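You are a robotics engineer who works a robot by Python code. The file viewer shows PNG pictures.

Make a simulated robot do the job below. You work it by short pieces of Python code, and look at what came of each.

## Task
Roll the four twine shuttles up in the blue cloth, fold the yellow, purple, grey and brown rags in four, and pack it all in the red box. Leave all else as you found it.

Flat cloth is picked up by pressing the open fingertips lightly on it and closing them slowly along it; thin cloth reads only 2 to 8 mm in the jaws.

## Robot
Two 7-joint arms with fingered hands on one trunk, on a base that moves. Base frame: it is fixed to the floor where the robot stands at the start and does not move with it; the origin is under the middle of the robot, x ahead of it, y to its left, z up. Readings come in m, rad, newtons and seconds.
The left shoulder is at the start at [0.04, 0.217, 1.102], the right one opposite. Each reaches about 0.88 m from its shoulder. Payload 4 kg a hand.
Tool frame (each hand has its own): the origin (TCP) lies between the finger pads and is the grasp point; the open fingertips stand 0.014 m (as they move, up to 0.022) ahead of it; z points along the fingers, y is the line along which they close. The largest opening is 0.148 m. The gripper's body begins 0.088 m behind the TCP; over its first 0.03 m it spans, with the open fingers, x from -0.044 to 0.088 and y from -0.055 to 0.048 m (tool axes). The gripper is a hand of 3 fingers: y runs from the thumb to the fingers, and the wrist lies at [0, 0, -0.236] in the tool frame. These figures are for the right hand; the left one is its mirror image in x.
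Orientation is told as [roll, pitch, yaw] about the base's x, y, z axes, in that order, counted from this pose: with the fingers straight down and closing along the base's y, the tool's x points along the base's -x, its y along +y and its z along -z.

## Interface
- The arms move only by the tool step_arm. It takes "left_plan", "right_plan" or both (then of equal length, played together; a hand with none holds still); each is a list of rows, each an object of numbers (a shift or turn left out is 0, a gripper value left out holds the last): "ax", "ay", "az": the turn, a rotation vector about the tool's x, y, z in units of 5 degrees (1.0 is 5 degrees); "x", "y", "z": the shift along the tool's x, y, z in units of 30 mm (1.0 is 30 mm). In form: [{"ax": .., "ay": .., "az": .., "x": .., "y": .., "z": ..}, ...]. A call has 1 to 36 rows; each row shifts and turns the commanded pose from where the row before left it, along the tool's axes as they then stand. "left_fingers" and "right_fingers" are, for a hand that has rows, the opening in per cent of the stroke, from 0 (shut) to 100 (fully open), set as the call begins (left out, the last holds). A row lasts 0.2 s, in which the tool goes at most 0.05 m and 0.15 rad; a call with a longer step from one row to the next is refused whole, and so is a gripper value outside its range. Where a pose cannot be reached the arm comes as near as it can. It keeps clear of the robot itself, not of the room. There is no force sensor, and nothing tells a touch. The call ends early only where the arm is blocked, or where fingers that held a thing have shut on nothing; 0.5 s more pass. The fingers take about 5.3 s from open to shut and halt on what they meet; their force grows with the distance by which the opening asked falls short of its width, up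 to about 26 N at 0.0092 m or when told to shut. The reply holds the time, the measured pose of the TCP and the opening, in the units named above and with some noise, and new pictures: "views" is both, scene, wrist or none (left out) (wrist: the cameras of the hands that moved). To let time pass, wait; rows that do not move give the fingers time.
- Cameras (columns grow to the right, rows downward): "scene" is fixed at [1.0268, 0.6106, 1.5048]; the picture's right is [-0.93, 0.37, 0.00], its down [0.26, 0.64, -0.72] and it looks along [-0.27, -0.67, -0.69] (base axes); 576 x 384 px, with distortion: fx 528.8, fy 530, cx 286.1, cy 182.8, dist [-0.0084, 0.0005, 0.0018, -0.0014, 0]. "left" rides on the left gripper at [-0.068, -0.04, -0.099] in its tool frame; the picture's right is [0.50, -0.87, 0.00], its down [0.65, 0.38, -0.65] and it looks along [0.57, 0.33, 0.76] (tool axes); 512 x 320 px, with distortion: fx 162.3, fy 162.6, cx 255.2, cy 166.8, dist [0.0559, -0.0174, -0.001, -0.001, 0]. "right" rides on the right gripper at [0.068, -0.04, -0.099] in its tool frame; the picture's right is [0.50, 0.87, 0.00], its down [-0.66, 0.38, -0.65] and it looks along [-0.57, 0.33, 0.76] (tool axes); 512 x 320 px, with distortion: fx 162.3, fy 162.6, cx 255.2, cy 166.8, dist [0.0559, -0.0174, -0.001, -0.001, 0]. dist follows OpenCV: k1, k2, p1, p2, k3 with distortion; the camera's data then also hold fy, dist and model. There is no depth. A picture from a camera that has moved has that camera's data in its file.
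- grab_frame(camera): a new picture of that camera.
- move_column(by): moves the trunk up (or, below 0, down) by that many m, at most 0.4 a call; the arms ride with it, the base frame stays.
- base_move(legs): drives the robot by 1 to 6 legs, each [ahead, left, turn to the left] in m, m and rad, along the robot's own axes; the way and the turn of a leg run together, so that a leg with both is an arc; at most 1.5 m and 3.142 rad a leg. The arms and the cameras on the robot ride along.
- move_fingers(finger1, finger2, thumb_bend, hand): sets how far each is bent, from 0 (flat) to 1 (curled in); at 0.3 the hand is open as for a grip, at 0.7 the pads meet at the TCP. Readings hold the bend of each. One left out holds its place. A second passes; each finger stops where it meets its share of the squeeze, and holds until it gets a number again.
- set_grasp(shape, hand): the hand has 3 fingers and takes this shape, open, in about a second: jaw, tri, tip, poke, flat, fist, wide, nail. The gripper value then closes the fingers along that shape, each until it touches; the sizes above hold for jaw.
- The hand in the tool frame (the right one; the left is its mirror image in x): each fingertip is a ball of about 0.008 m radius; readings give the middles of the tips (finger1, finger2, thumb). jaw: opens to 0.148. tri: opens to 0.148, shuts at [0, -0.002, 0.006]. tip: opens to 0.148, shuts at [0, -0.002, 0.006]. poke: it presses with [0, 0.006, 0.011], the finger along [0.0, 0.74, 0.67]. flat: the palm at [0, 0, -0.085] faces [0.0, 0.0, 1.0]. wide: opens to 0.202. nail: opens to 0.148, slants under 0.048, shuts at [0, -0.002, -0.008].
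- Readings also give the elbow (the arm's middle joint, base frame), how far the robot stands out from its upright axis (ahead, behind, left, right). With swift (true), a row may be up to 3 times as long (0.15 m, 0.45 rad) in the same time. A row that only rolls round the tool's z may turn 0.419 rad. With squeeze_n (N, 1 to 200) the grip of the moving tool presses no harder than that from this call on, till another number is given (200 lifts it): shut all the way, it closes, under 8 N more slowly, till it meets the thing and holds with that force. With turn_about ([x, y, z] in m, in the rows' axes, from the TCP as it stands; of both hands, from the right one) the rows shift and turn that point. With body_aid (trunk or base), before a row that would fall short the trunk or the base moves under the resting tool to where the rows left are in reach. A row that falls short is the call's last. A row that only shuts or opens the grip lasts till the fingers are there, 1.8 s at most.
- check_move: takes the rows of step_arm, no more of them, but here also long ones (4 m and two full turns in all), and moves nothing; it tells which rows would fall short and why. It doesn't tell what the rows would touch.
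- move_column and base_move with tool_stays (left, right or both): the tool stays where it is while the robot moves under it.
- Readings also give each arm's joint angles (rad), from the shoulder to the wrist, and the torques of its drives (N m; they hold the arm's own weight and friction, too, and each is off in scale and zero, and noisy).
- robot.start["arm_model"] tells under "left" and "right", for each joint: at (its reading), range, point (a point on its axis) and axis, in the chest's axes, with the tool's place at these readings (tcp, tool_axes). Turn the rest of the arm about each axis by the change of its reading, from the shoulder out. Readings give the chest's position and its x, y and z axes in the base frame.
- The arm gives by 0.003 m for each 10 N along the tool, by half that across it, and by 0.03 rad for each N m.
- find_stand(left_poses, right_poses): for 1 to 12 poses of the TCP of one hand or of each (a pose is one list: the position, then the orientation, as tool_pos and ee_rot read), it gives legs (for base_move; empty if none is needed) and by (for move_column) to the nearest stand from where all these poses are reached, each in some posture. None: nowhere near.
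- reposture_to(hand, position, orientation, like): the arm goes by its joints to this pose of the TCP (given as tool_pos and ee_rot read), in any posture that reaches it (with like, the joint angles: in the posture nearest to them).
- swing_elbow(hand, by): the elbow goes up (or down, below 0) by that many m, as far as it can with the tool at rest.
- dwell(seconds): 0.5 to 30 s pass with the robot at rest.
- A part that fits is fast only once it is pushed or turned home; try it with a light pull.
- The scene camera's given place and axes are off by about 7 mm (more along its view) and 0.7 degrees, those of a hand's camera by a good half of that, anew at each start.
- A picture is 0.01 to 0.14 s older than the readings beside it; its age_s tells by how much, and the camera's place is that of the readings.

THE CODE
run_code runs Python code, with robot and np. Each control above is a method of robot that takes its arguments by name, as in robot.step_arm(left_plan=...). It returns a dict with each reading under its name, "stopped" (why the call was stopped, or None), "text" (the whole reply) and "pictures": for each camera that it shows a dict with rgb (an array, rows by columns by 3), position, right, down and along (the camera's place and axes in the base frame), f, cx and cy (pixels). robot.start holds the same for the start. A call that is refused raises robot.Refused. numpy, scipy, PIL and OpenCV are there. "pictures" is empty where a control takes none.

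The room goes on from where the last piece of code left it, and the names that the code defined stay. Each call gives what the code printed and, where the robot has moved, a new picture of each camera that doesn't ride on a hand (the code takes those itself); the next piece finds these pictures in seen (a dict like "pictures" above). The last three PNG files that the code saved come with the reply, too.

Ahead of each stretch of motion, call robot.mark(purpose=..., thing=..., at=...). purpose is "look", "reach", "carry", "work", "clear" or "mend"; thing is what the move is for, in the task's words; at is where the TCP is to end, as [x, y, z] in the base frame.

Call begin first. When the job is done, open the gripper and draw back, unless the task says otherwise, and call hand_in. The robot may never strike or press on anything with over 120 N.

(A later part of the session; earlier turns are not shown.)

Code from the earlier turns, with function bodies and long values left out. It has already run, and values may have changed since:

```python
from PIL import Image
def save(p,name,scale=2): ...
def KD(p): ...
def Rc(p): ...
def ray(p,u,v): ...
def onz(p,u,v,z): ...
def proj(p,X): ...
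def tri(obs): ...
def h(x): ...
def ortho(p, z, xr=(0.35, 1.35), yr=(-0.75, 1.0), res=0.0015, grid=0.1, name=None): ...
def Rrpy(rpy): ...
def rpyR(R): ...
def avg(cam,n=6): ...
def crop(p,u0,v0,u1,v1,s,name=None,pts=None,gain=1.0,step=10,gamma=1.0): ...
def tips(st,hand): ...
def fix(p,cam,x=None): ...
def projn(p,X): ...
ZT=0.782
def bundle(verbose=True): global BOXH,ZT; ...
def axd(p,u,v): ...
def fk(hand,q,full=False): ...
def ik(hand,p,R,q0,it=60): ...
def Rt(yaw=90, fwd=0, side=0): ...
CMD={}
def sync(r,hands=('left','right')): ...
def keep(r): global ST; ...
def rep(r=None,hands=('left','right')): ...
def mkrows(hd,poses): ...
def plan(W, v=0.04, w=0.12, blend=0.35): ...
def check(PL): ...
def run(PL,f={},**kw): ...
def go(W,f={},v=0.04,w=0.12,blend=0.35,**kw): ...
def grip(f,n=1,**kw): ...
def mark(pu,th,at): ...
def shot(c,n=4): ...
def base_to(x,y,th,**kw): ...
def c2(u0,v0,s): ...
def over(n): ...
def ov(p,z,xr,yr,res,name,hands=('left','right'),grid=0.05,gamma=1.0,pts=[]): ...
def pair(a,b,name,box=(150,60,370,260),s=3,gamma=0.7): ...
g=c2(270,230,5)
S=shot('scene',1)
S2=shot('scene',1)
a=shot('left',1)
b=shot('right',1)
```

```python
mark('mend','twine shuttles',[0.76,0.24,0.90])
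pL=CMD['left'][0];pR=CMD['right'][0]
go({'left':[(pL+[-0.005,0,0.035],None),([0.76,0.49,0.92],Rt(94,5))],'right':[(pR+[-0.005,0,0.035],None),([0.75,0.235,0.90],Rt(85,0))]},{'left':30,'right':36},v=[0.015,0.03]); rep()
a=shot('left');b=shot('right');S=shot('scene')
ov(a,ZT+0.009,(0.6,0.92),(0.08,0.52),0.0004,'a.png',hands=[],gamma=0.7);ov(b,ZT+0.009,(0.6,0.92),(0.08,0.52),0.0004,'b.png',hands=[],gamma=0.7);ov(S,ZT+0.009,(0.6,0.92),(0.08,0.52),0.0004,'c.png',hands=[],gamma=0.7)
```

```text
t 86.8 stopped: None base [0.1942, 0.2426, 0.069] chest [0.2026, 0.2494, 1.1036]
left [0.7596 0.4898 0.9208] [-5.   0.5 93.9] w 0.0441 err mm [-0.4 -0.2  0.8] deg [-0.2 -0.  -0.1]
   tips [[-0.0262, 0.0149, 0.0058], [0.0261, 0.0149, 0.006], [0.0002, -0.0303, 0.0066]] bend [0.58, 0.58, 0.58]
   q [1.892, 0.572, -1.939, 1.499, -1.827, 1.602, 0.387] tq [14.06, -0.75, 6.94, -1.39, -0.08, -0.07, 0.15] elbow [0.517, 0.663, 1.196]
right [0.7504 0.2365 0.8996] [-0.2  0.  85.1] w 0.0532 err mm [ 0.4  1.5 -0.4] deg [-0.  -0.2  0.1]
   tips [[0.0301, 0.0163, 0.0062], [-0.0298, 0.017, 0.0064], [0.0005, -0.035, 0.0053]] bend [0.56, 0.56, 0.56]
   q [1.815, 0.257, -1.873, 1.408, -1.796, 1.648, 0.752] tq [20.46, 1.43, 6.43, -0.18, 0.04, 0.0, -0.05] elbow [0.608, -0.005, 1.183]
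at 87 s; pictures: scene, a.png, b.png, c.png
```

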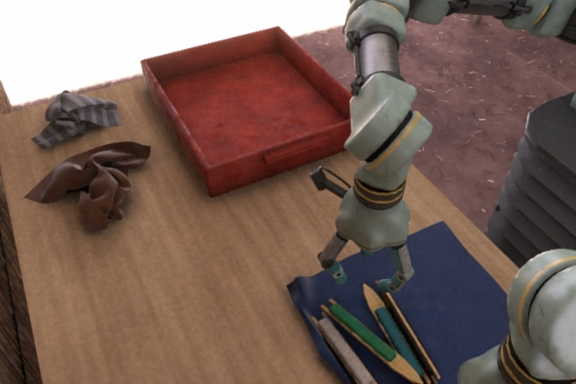

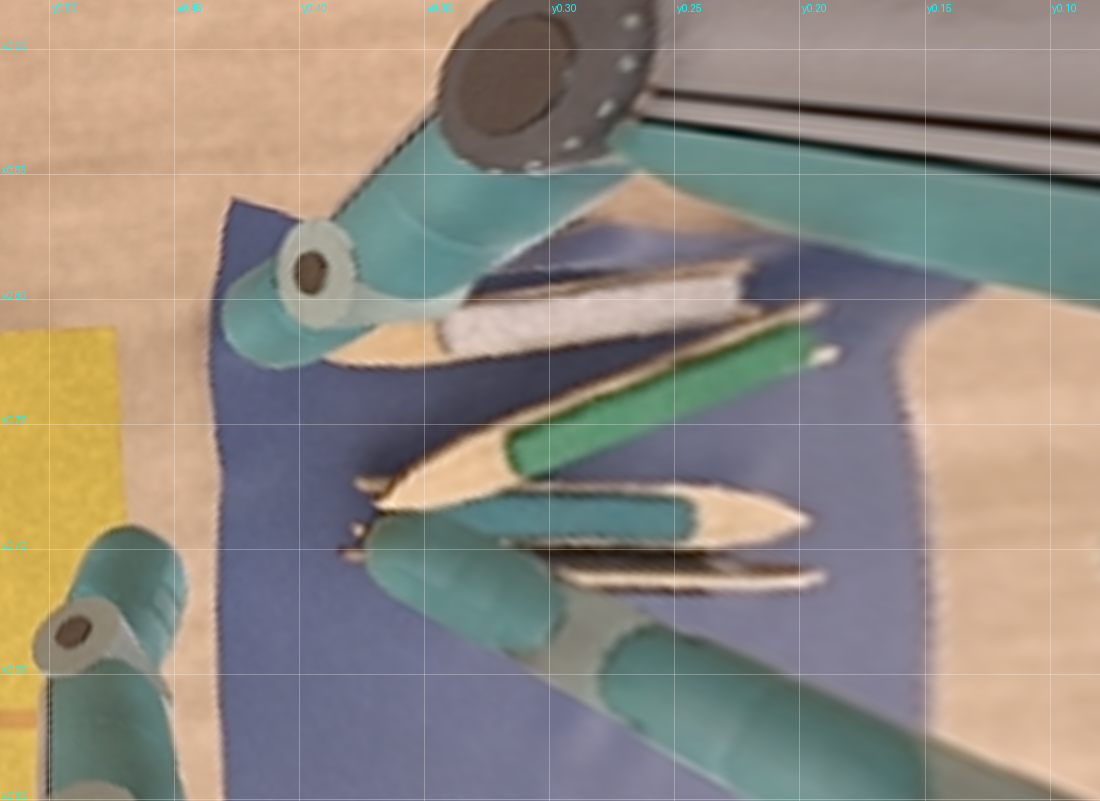

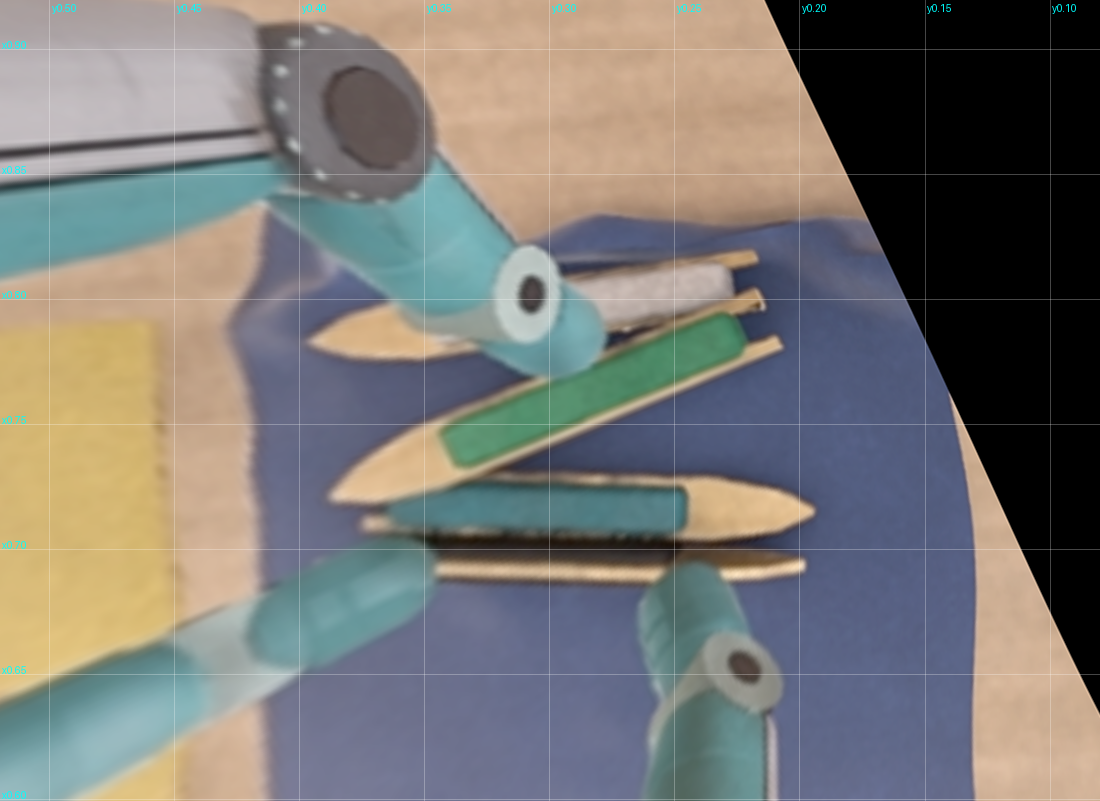

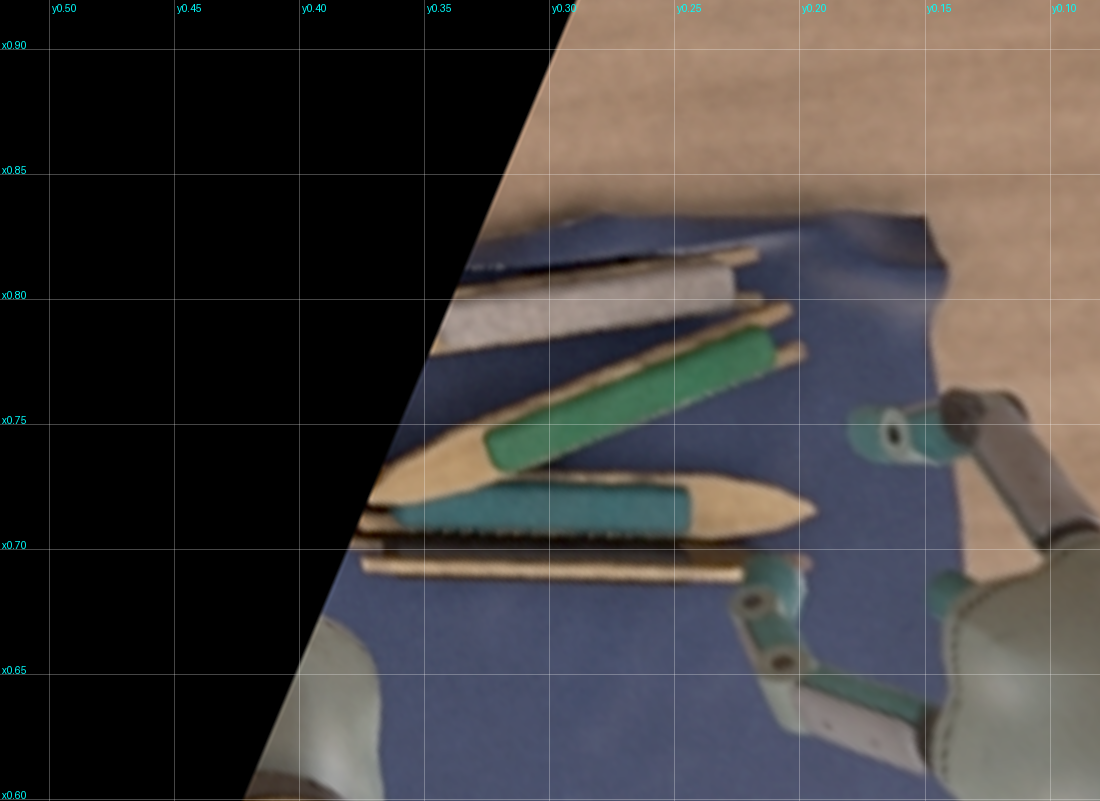

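```python
def o2px(p,z,xr,yr,res):
    return lambda u,v:(p,*proj(p,[xr[1]-v*res,yr[1]-u*res,z])[0])
A_=o2px(a,ZT+0.009,(0.6,0.92),(0.08,0.52),0.0004);B_=o2px(b,ZT+0.009,(0.6,0.92),(0.08,0.52),0.0004);C_=o2px(S,ZT+0.009,(0.6,0.92),(0.08,0.52),0.0004)
Q={'green tip':[A_(378,505),B_(329,497)],'green fork near':[A_(838,353),B_(782,343),C_(806,352)],'green fork far':[A_(824,306),B_(762,298),C_(793,309)],
'white fork far':[A_(753,264),B_(758,257),C_(758,254)],'white tip':[A_(322,360),B_(308,341)],'teal tip':[A_(812,520),B_(816,511),C_(816,510)],'black tip':[A_(826,577),B_(806,565),C_(813,562)],'teal fork near':[A_(352,530),B_(361,523)]}
for k,o in Q.items(): X,e=tri(o); print(k,X,round(X[2]-ZT,4),e)
save(b,'a.png');save(a,'b.png')
```

```text
green tip [0.7228 0.3778 0.799 ] 0.0196 [0.0016, 0.0016]
green fork near [0.7818 0.2046 0.8005] 0.0211 [0.0025, 0.0012, 0.0014]
green fork far [0.7992 0.2113 0.802 ] 0.0226 [0.0021, 0.001, 0.0017]
white fork far [0.8166 0.2165 0.787 ] 0.0075 [0.0021, 0.001, 0.0014]
white tip [0.7799 0.3935 0.7917] 0.0122 [0.0037, 0.0037]
teal tip [0.714  0.1933 0.7869] 0.0075 [0.0024, 0.0012, 0.0015]
black tip [0.6943 0.1968 0.792 ] 0.0126 [0.0034, 0.0011, 0.0023]
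teal fork near [0.7087 0.378  0.7864] 0.007 [0.0013, 0.0013]
at 87 s; pictures: a.png, b.png
```

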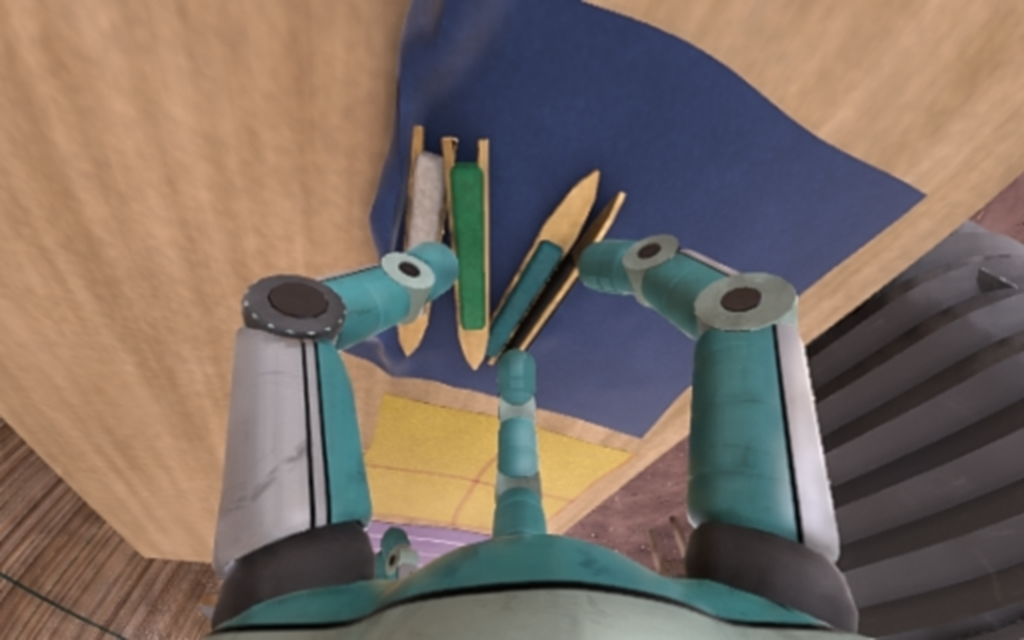

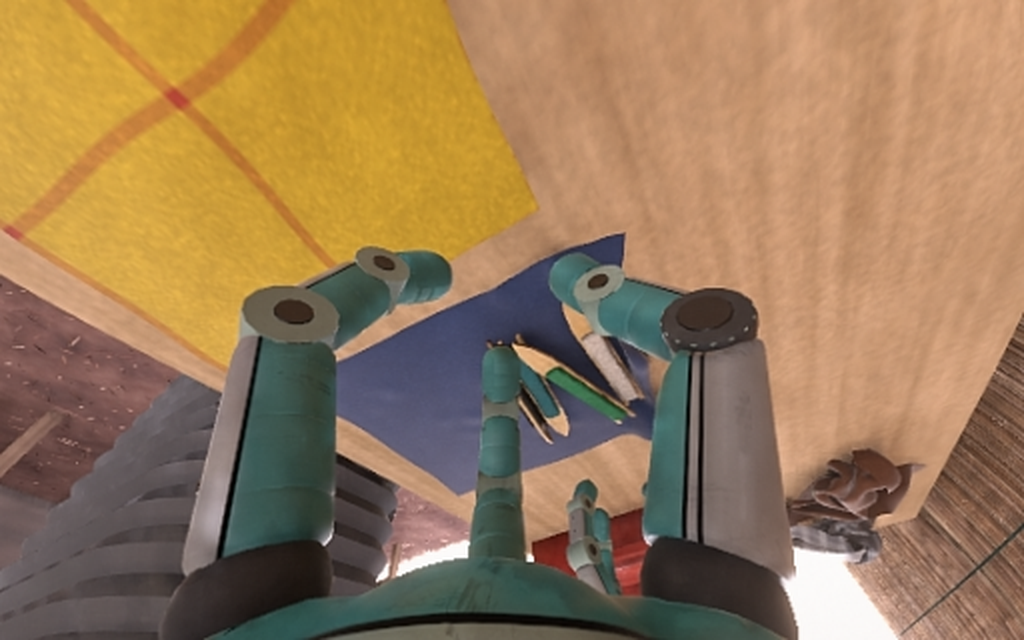

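```python
Rg=Rt(111.7); cg=np.array([0.7605,0.2835,0]); pg=cg+Rg[:,1]*0.0075; pg[2]=0.8095
mark('mend','green twine shuttle',pg)
go({'right':[(pg+[0,0,0.035],Rg),(pg+[0,0,0.01],Rg),(pg,Rg)]},{'right':34},v=[0.03,0.02,0.006]); rep(hands=['right'])
p=shot('right',2); A=crop(p,130,0,390,260,3)
grip({'right':0},squeeze_n=5); rep(hands=['right'])
p=shot('right',2); B=crop(p,130,0,390,260,3)
def side(ims,name):
    im=Image.new('RGB',(sum(i.width+6 for i in ims),max(i.height for i in ims))); x=0
    for i in ims: im.paste(i,(x,0)); x+=i.width+6
    im.save(name)
side([A,B],'a.png')
```

```text
t 88.7 stopped: None base [0.1942, 0.2426, 0.069] chest [0.202, 0.2496, 1.1036]
right [0.7546 0.2817 0.8103] [ -0.2  -0.2 111.5] w 0.0518 err mm [1.1 1.  0.8] deg [ 0.2 -0.1 -0.2]
   tips [[0.0288, 0.0163, 0.0058], [-0.0278, 0.0171, 0.0061], [-0.0005, -0.033, 0.0058]] bend [0.56, 0.57, 0.56]
   q [1.655, 0.122, -1.92, 1.264, -1.824, 1.508, 0.358] tq [18.36, 1.24, 5.57, 0.26, -0.01, -0.02, 0.06] elbow [0.618, 0.044, 1.125]
t 92.5 stopped: None base [0.1942, 0.2426, 0.069] chest [0.2023, 0.2496, 1.1036]
right [0.7543 0.2817 0.8094] [ -0.1  -0.2 111.4] w 0.0126 err mm [ 0.8  1.  -0.1] deg [ 0.2 -0.  -0.3]
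   tips [[0.0059, 0.0042, 0.0059], [-0.0058, 0.0031, 0.0053], [0.0002, -0.0207, 0.0061]] bend [0.7, 0.71, 0.63]
   q [1.653, 0.122, -1.92, 1.264, -1.826, 1.508, 0.36] tq [19.49, 1.19, 6.16, 0.36, 0.06, 0.05, -0.01] elbow [0.618, 0.045, 1.124]
at 93 s; pictures: scene, a.png
```

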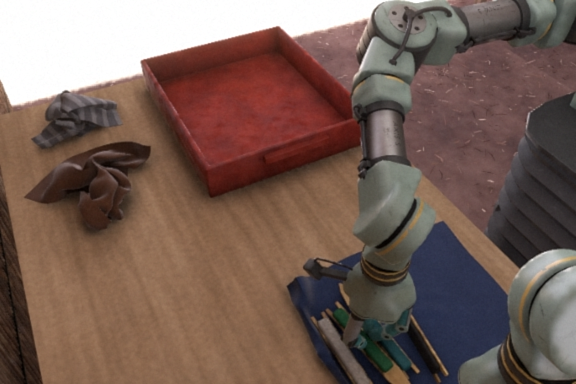

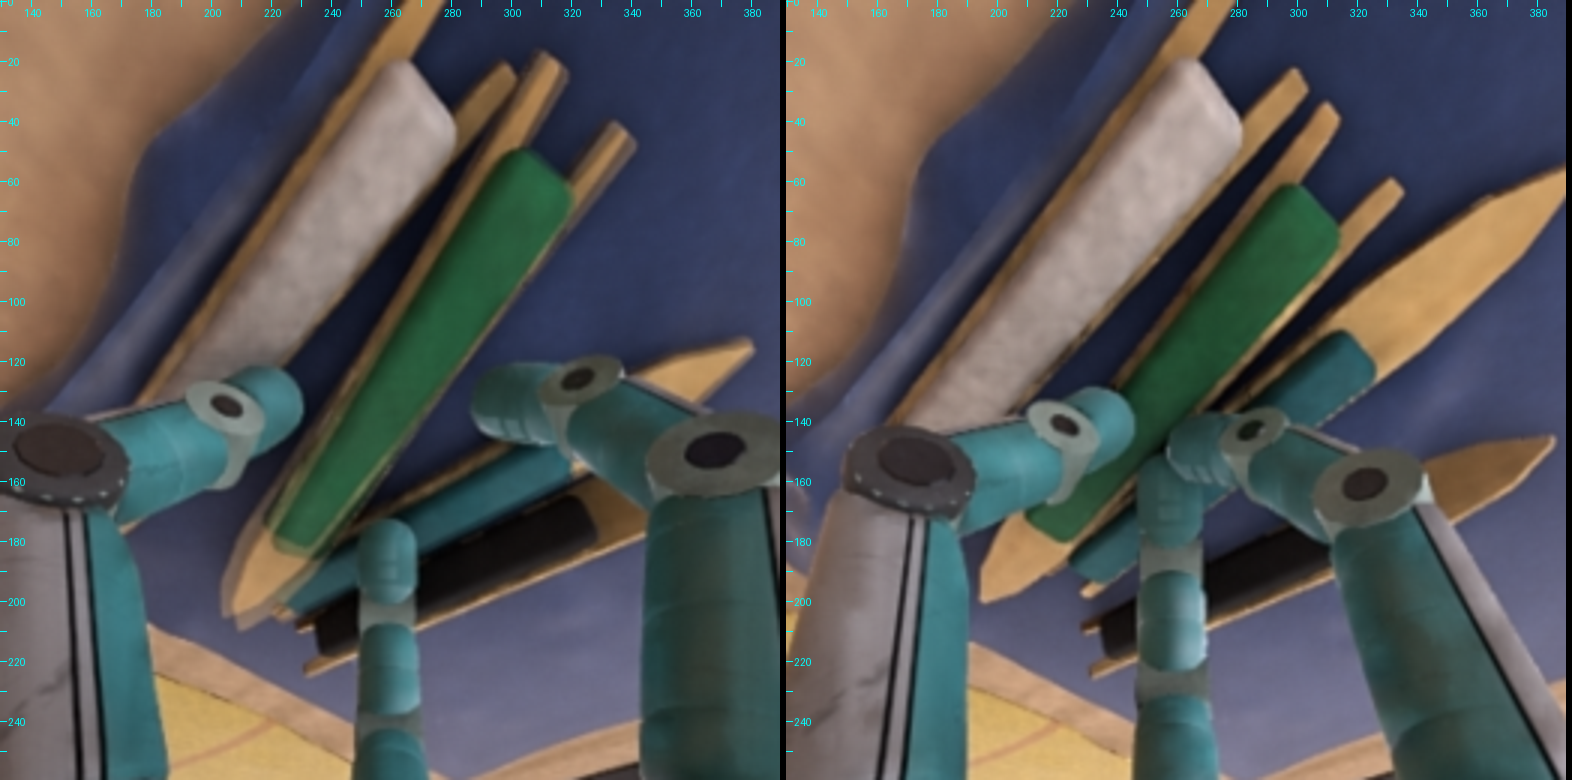

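```python
mark('mend','twine shuttles',[0.76,0.25,0.87])
go({'right':[(pg+[0,0,0.02],Rg),([0.765,0.25,0.875],Rt(103))]},{'right':34},v=[0.015,0.025]); rep(hands=['right'])
a=shot('left',2);b=shot('right',2);S=shot('scene',3)
ov(a,ZT+0.009,(0.6,0.92),(0.08,0.52),0.0004,'a.png',hands=[],gamma=0.7);ov(b,ZT+0.009,(0.6,0.92),(0.08,0.52),0.0004,'b.png',hands=[],gamma=0.7);ov(S,ZT+0.009,(0.6,0.92),(0.08,0.52),0.0004,'c.png',hands=[],gamma=0.7)
```

```text
t 93.8 stopped: None base [0.1942, 0.2426, 0.069] chest [0.2023, 0.2492, 1.1036]
right [0.765  0.2508 0.8741] [  0.   -0.1 103.1] w 0.05 err mm [ 0.   0.8 -0.9] deg [0.1 0.  0.1]
   tips [[0.0295, 0.0166, 0.0061], [-0.0289, 0.0166, 0.006], [0.0003, -0.0327, 0.0055]] bend [0.56, 0.56, 0.56]
   q [1.77, 0.195, -1.901, 1.3, -1.78, 1.606, 0.407] tq [21.03, 1.01, 6.43, -0.91, 0.16, 0.1, -0.02] elbow [0.613, 0.017, 1.167]
at 96 s; pictures: scene, a.png, b.png, c.png
```

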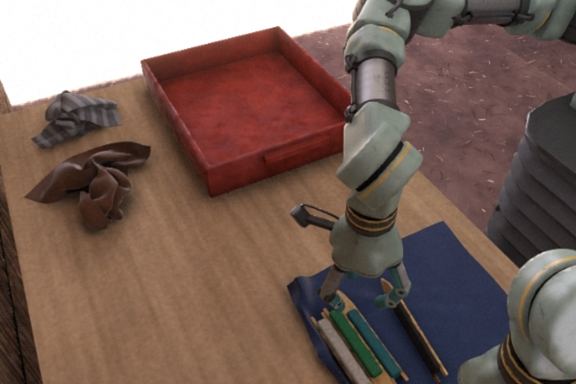

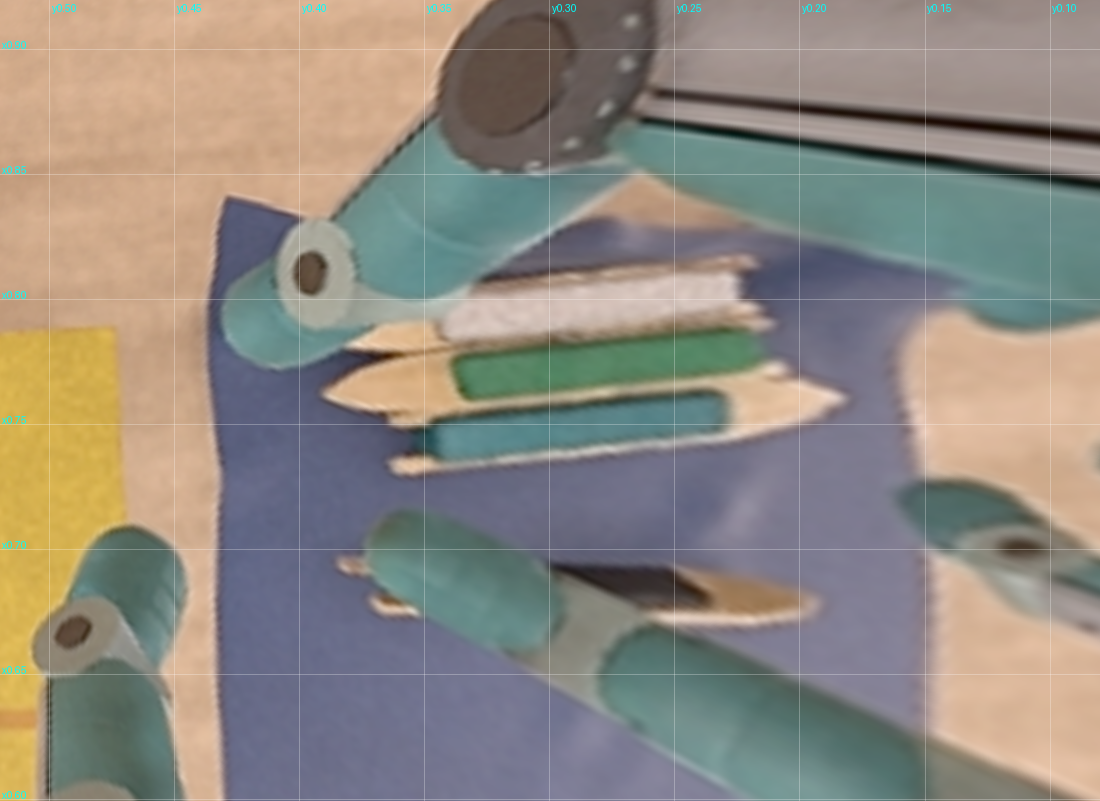

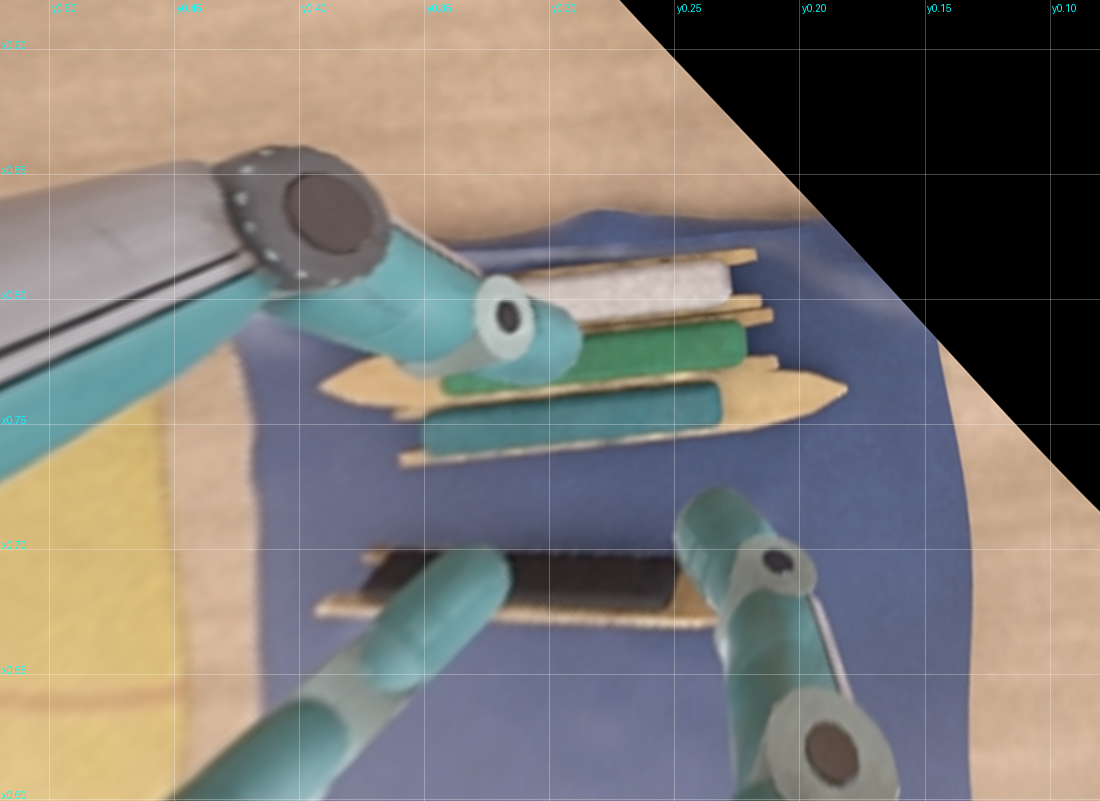

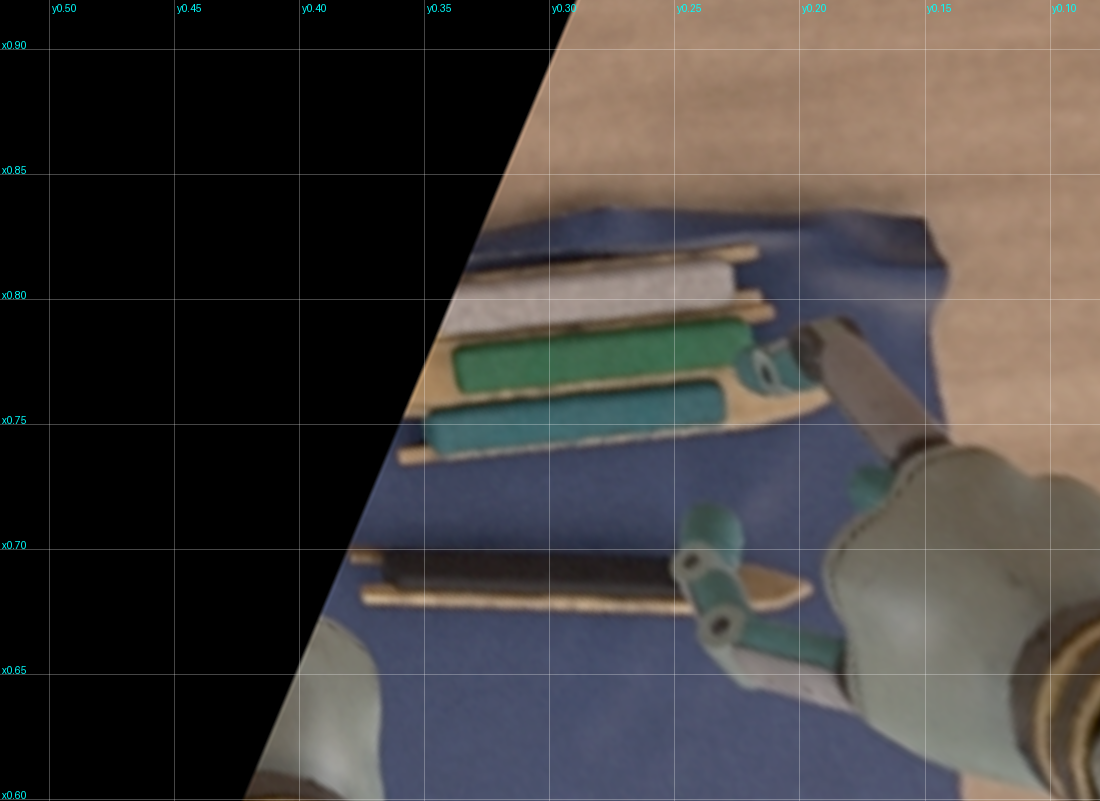

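```python
pl=np.array([0.822,0.408,ZT+0.06]); pr=np.array([0.822,0.176,ZT+0.06]); RL=Rt(88);RRr=Rt(90)
mark('reach','blue cloth',pr)
go({'left':[(pl+[-0.01,0.01,0.03],RL),(pl,RL)],'right':[(pr+[-0.015,0.015,0.02],RRr),(pr,RRr)]},{'left':27,'right':30},v=0.03); rep()
a=shot('left');b=shot('right');S=shot('scene',3)
ov(a,ZT+0.003,(0.70,0.9),(0.12,0.5),0.0003,'a.png',gamma=0.6);ov(b,ZT+0.003,(0.70,0.9),(0.12,0.5),0.0003,'b.png',gamma=0.6)
pair(a,b,'c.png',box=(130,0,390,240),s=3)
```

```text
t 98.3 stopped: None base [0.1942, 0.2426, 0.069] chest [0.2032, 0.2485, 1.1036]
left [0.8218 0.407  0.8396] [ 0.   0.  88.1] w 0.0381 err mm [-0.2 -1.   0.2] deg [0.  0.  0.1]
   tips [[-0.0241, 0.0134, 0.0059], [0.0248, 0.0142, 0.0053], [-0.0003, -0.0281, 0.0059]] bend [0.59, 0.59, 0.6]
   q [1.681, 0.218, -1.948, 0.974, -1.758, 1.6, 0.124] tq [17.52, 0.37, 5.74, -1.55, -0.06, -0.08, 0.2] elbow [0.578, 0.544, 1.1331]
right [0.823  0.1755 0.839 ] [ 0.   0.1 89.9] w 0.0437 err mm [ 1.  -0.5 -0.4] deg [-0.1  0.  -0.1]
   tips [[0.0264, 0.0149, 0.006], [-0.0266, 0.0155, 0.0056], [-0.0008, -0.0293, 0.0055]] bend [0.58, 0.58, 0.58]
   q [1.693, 0.265, -1.939, 1.091, -1.78, 1.585, 0.375] tq [21.38, -0.36, 6.09, -0.06, 0.02, -0.03, 0.02] elbow [0.614, -0.008, 1.137]
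at 102 s; pictures: scene, a.png, b.png, c.png
```

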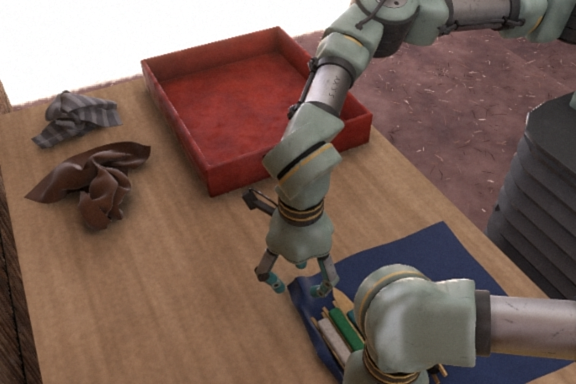

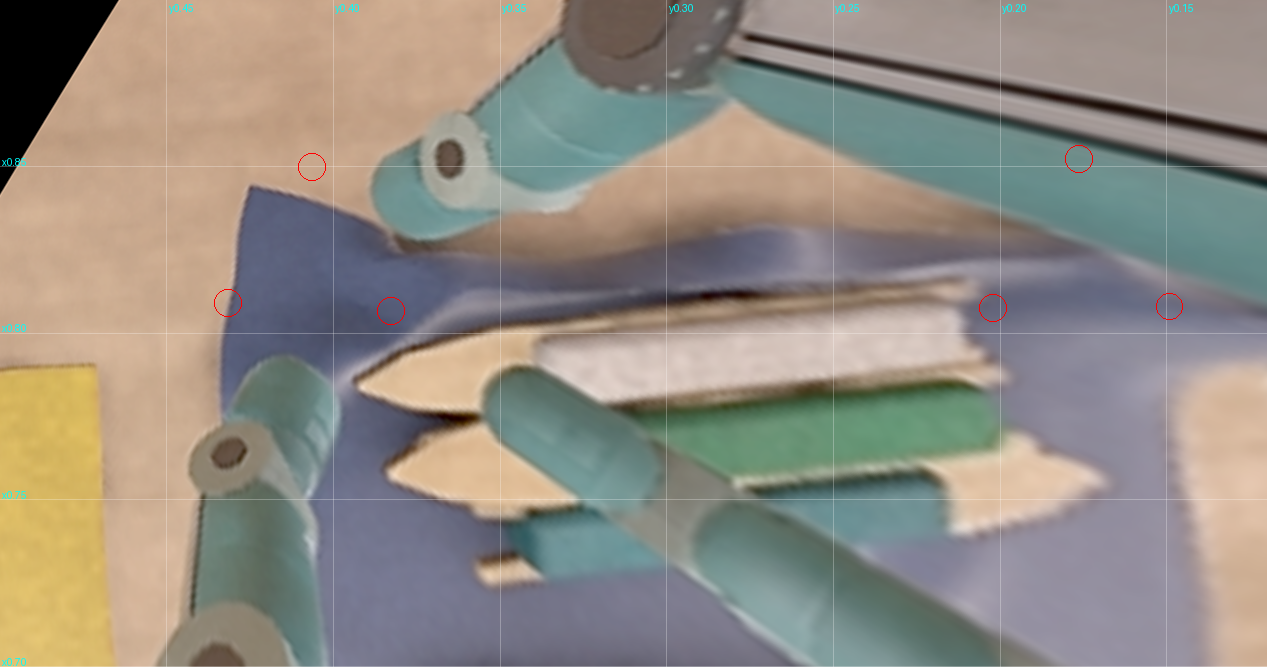

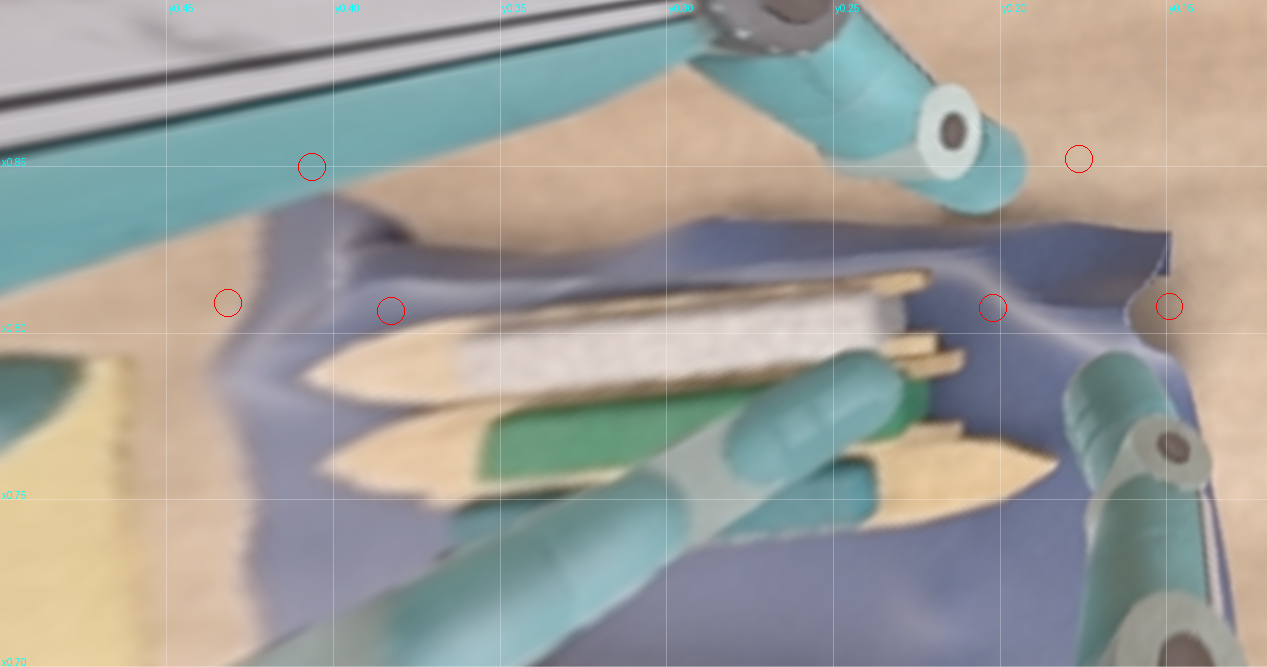

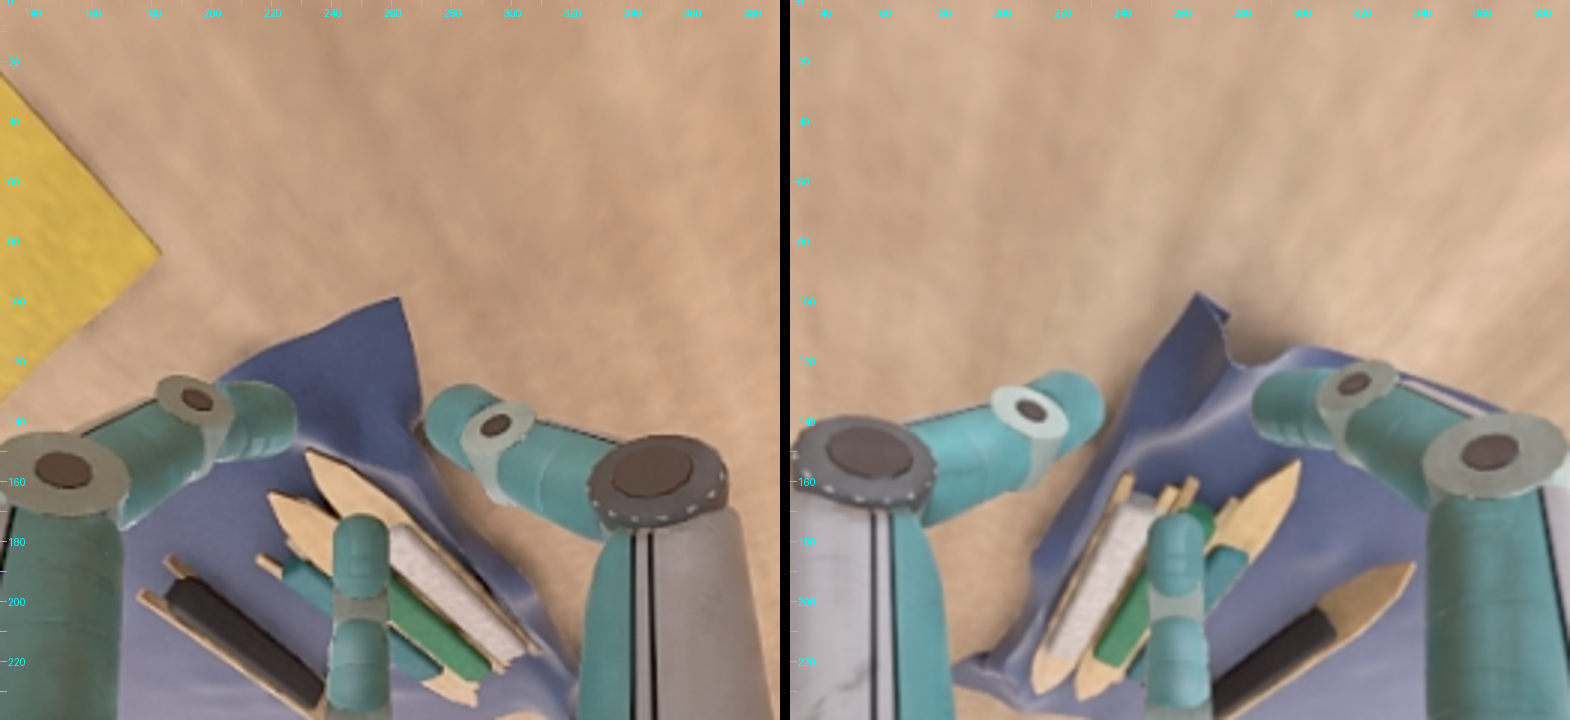

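```python
pl2=np.array([0.8225,0.404,0.7925]); pr2=np.array([0.8205,0.178,0.7928])
mark('reach','blue cloth',pr2)
go({'left':[(pl2+[0,0,0.008],RL),(pl2,RL)],'right':[(pr2+[0,0,0.008],RRr),(pr2,RRr)]},{'left':26,'right':27},v=[0.02,0.004])
mark('work','blue cloth',pr2+[0,0,0.03])
grip({'left':0,'right':0},squeeze_n=15); rep()
go({'left':[(pl2+[0,0.001,0.012],RL),(pl2+[0,0.003,0.035],RL)],'right':[(pr2+[0,-0.001,0.012],RRr),(pr2+[0.003,-0.003,0.035],RRr)]},v=[0.007,0.01]); rep()
a=shot('left',1);b=shot('right',1); pair(a,b,'a.png',box=(130,40,390,280),s=3)
S=shot('scene',1); crop(S,270,230,470,384,5,'b.png',gamma=0.7)
```

```text
t 105.7 stopped: None base [0.1942, 0.2426, 0.069] chest [0.2015, 0.2484, 1.1036]
left [0.8227 0.4027 0.7968] [-0.1 -0.1 88.1] w 0.0 err mm [ 0.2 -1.3  4.3] deg [ 0.1 -0.1  0.1]
   tips [[-0.0083, 0.007, 0.0059], [0.0121, 0.0064, 0.005], [-0.0003, -0.0029, 0.0062]] bend [0.68, 0.67, 0.7]
   q [1.6, 0.192, -1.948, 0.923, -1.772, 1.536, 0.138] tq [12.75, -0.11, 4.14, -1.58, -0.11, -0.06, 0.12] elbow [0.581, 0.535, 1.104]
right [0.8218 0.1795 0.7953] [-0.2  0.  90. ] w 0.0024 err mm [1.3 1.5 2.5] deg [ 0.  -0.2  0. ]
   tips [[0.0084, 0.0081, 0.0056], [-0.0106, 0.0046, 0.0031], [-0.0002, -0.0045, 0.0064]] bend [0.69, 0.7, 0.7]
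   q [1.611, 0.248, -1.941, 1.061, -1.801, 1.513, 0.405] tq [17.82, 1.23, 4.17, 0.45, 0.07, 0.19, -0.01] elbow [0.617, -0.002, 1.108]
t 107.1 stopped: None base [0.1942, 0.2426, 0.069] chest [0.2029, 0.2485, 1.1036]
left [0.822  0.4047 0.828 ] [ 0.   0.1 88. ] w 0.0 err mm [-0.5 -2.3  0.5] deg [-0.1  0.   0. ]
   tips [[-0.0083, 0.007, 0.0059], [0.0121, 0.0064, 0.005], [-0.0003, -0.0029, 0.0062]] bend [0.68, 0.67, 0.7]
   q [1.66, 0.209, -1.946, 0.962, -1.759, 1.583, 0.127] tq [17.46, 1.46, 5.05, -2.76, -0.49, 0.08, 0.02] elbow [0.579, 0.541, 1.126]
right [0.8232 0.177  0.8272] [ 0.  -0.1 90. ] w 0.0021 err mm [-0.3  2.  -0.6] deg [0.1 0.  0. ]
   tips [[0.0084, 0.0081, 0.0056], [-0.009, 0.0053, 0.0033], [-0.0002, -0.0045, 0.0064]] bend [0.69, 0.7, 0.7]
   q [1.67, 0.26, -1.939, 1.082, -1.784, 1.564, 0.382] tq [22.33, 2.43, 4.83, -1.02, -0.42, 0.4, -0.08] elbow [0.615, -0.006, 1.129]
at 108 s; pictures: scene, a.png, b.png
```

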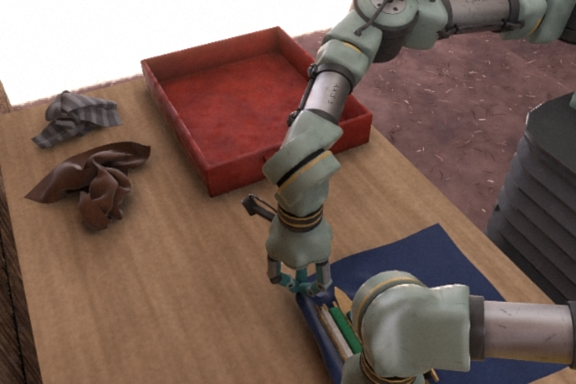

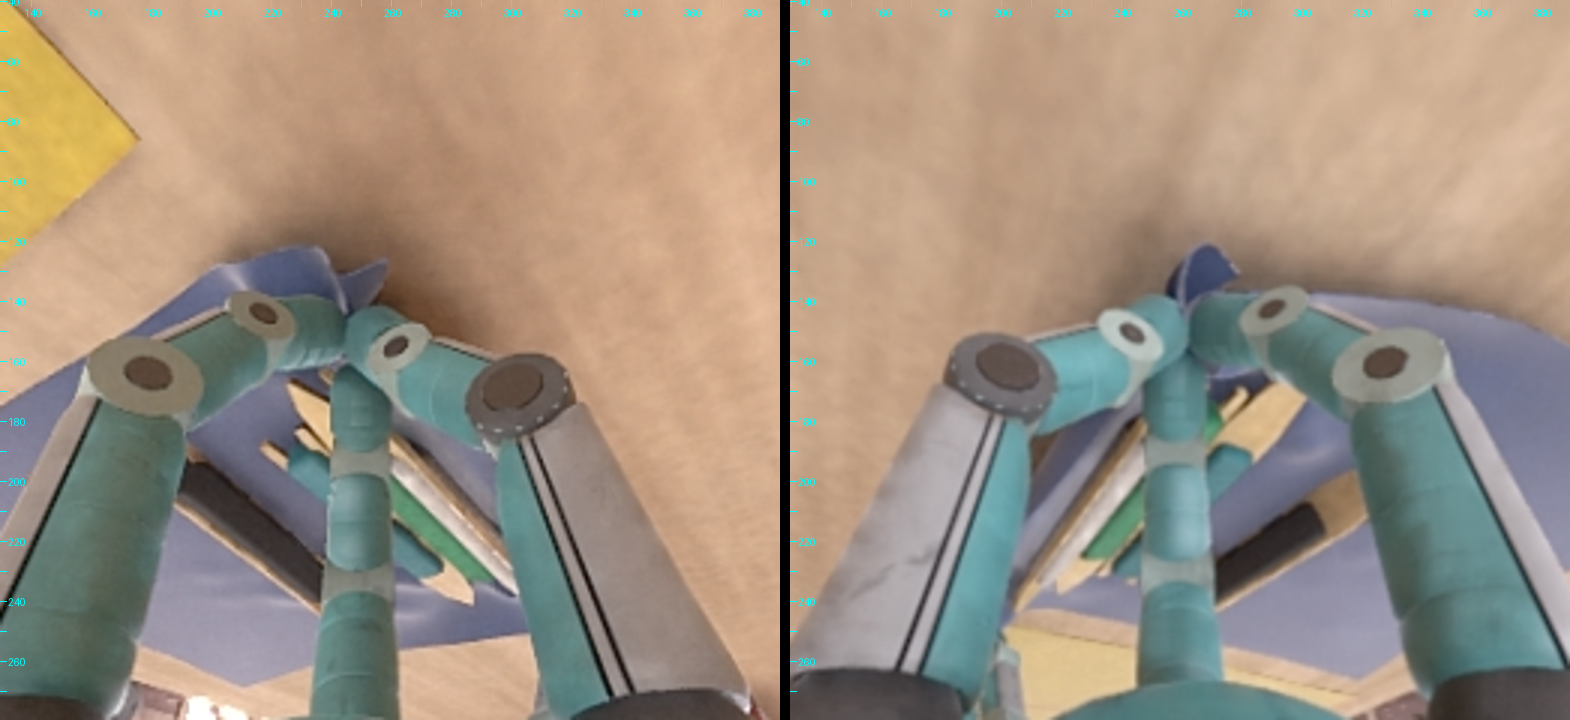

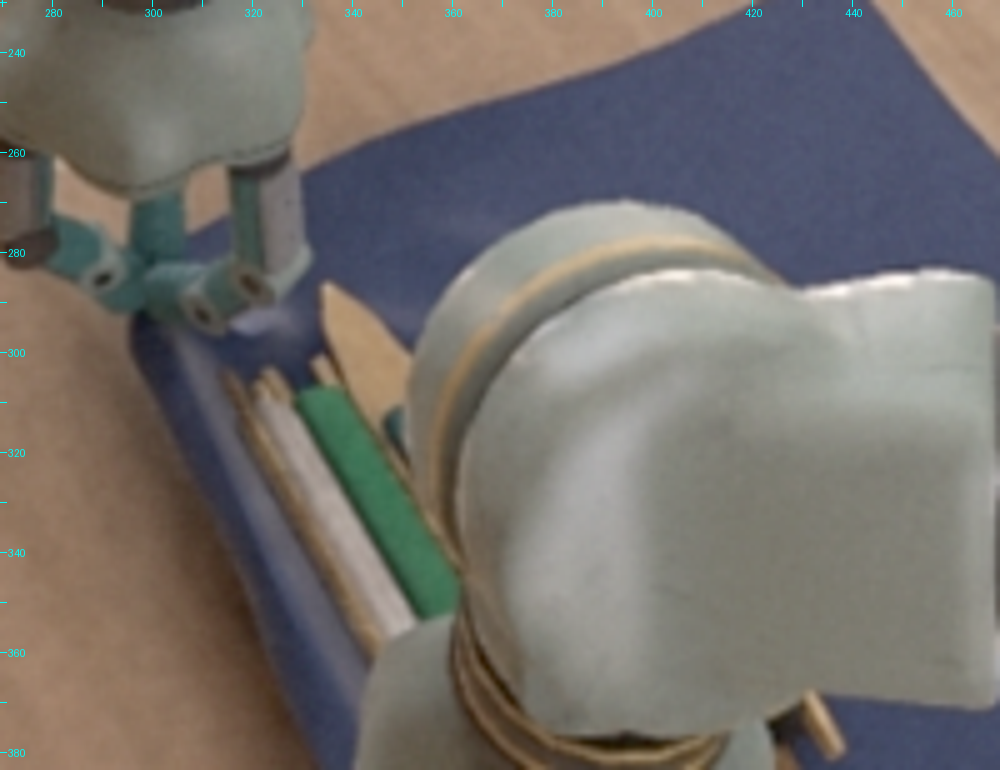

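```python
mark('work','blue cloth',[0.775,0.178,0.86])
go({'left':[([0.808,0.404,0.846],Rt(89,5)),([0.775,0.403,0.86],Rt(90,12))],'right':[([0.81,0.178,0.846],Rt(90,5)),([0.777,0.178,0.86],Rt(90,12))]},v=0.008); rep()
def look(box=(130,40,390,280),sb=(270,230,470,384),n=1):
    global a,b,S
    a=shot('left',n);b=shot('right',n); pair(a,b,'a.png',box=box,s=3)
    S=shot('scene',n); crop(S,*sb,5,'b.png',gamma=0.7)
look()
```

```text
t 110.6 stopped: None base [0.1942, 0.2426, 0.069] chest [0.2026, 0.2485, 1.1036]
left [0.7747 0.4017 0.8608] [-11.9  -0.1  90.1] w 0.0 err mm [-0.3 -1.3  0.8] deg [0.1 0.1 0.1]
   tips [[-0.0083, 0.007, 0.0059], [0.0121, 0.0064, 0.005], [-0.0003, -0.0029, 0.0062]] bend [0.68, 0.67, 0.7]
   q [1.77, 0.419, -1.923, 1.559, -1.981, 1.421, 0.667] tq [15.08, 1.24, 6.68, -1.09, -0.27, -0.03, 0.11] elbow [0.552, 0.614, 1.162]
right [0.7774 0.1787 0.8594] [-12.2  -0.1  90. ] w 0.0021 err mm [ 0.4  0.7 -0.6] deg [ 0.1 -0.2  0. ]
   tips [[0.0084, 0.0081, 0.0056], [-0.009, 0.0053, 0.0033], [-0.0002, -0.0045, 0.0064]] bend [0.69, 0.7, 0.7]
   q [1.778, 0.417, -1.934, 1.618, -2.018, 1.443, 0.864] tq [20.0, 1.18, 6.85, -0.46, -0.12, 0.15, -0.03] elbow [0.6, -0.063, 1.165]
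at 111 s; pictures: scene, a.png, b.png
```

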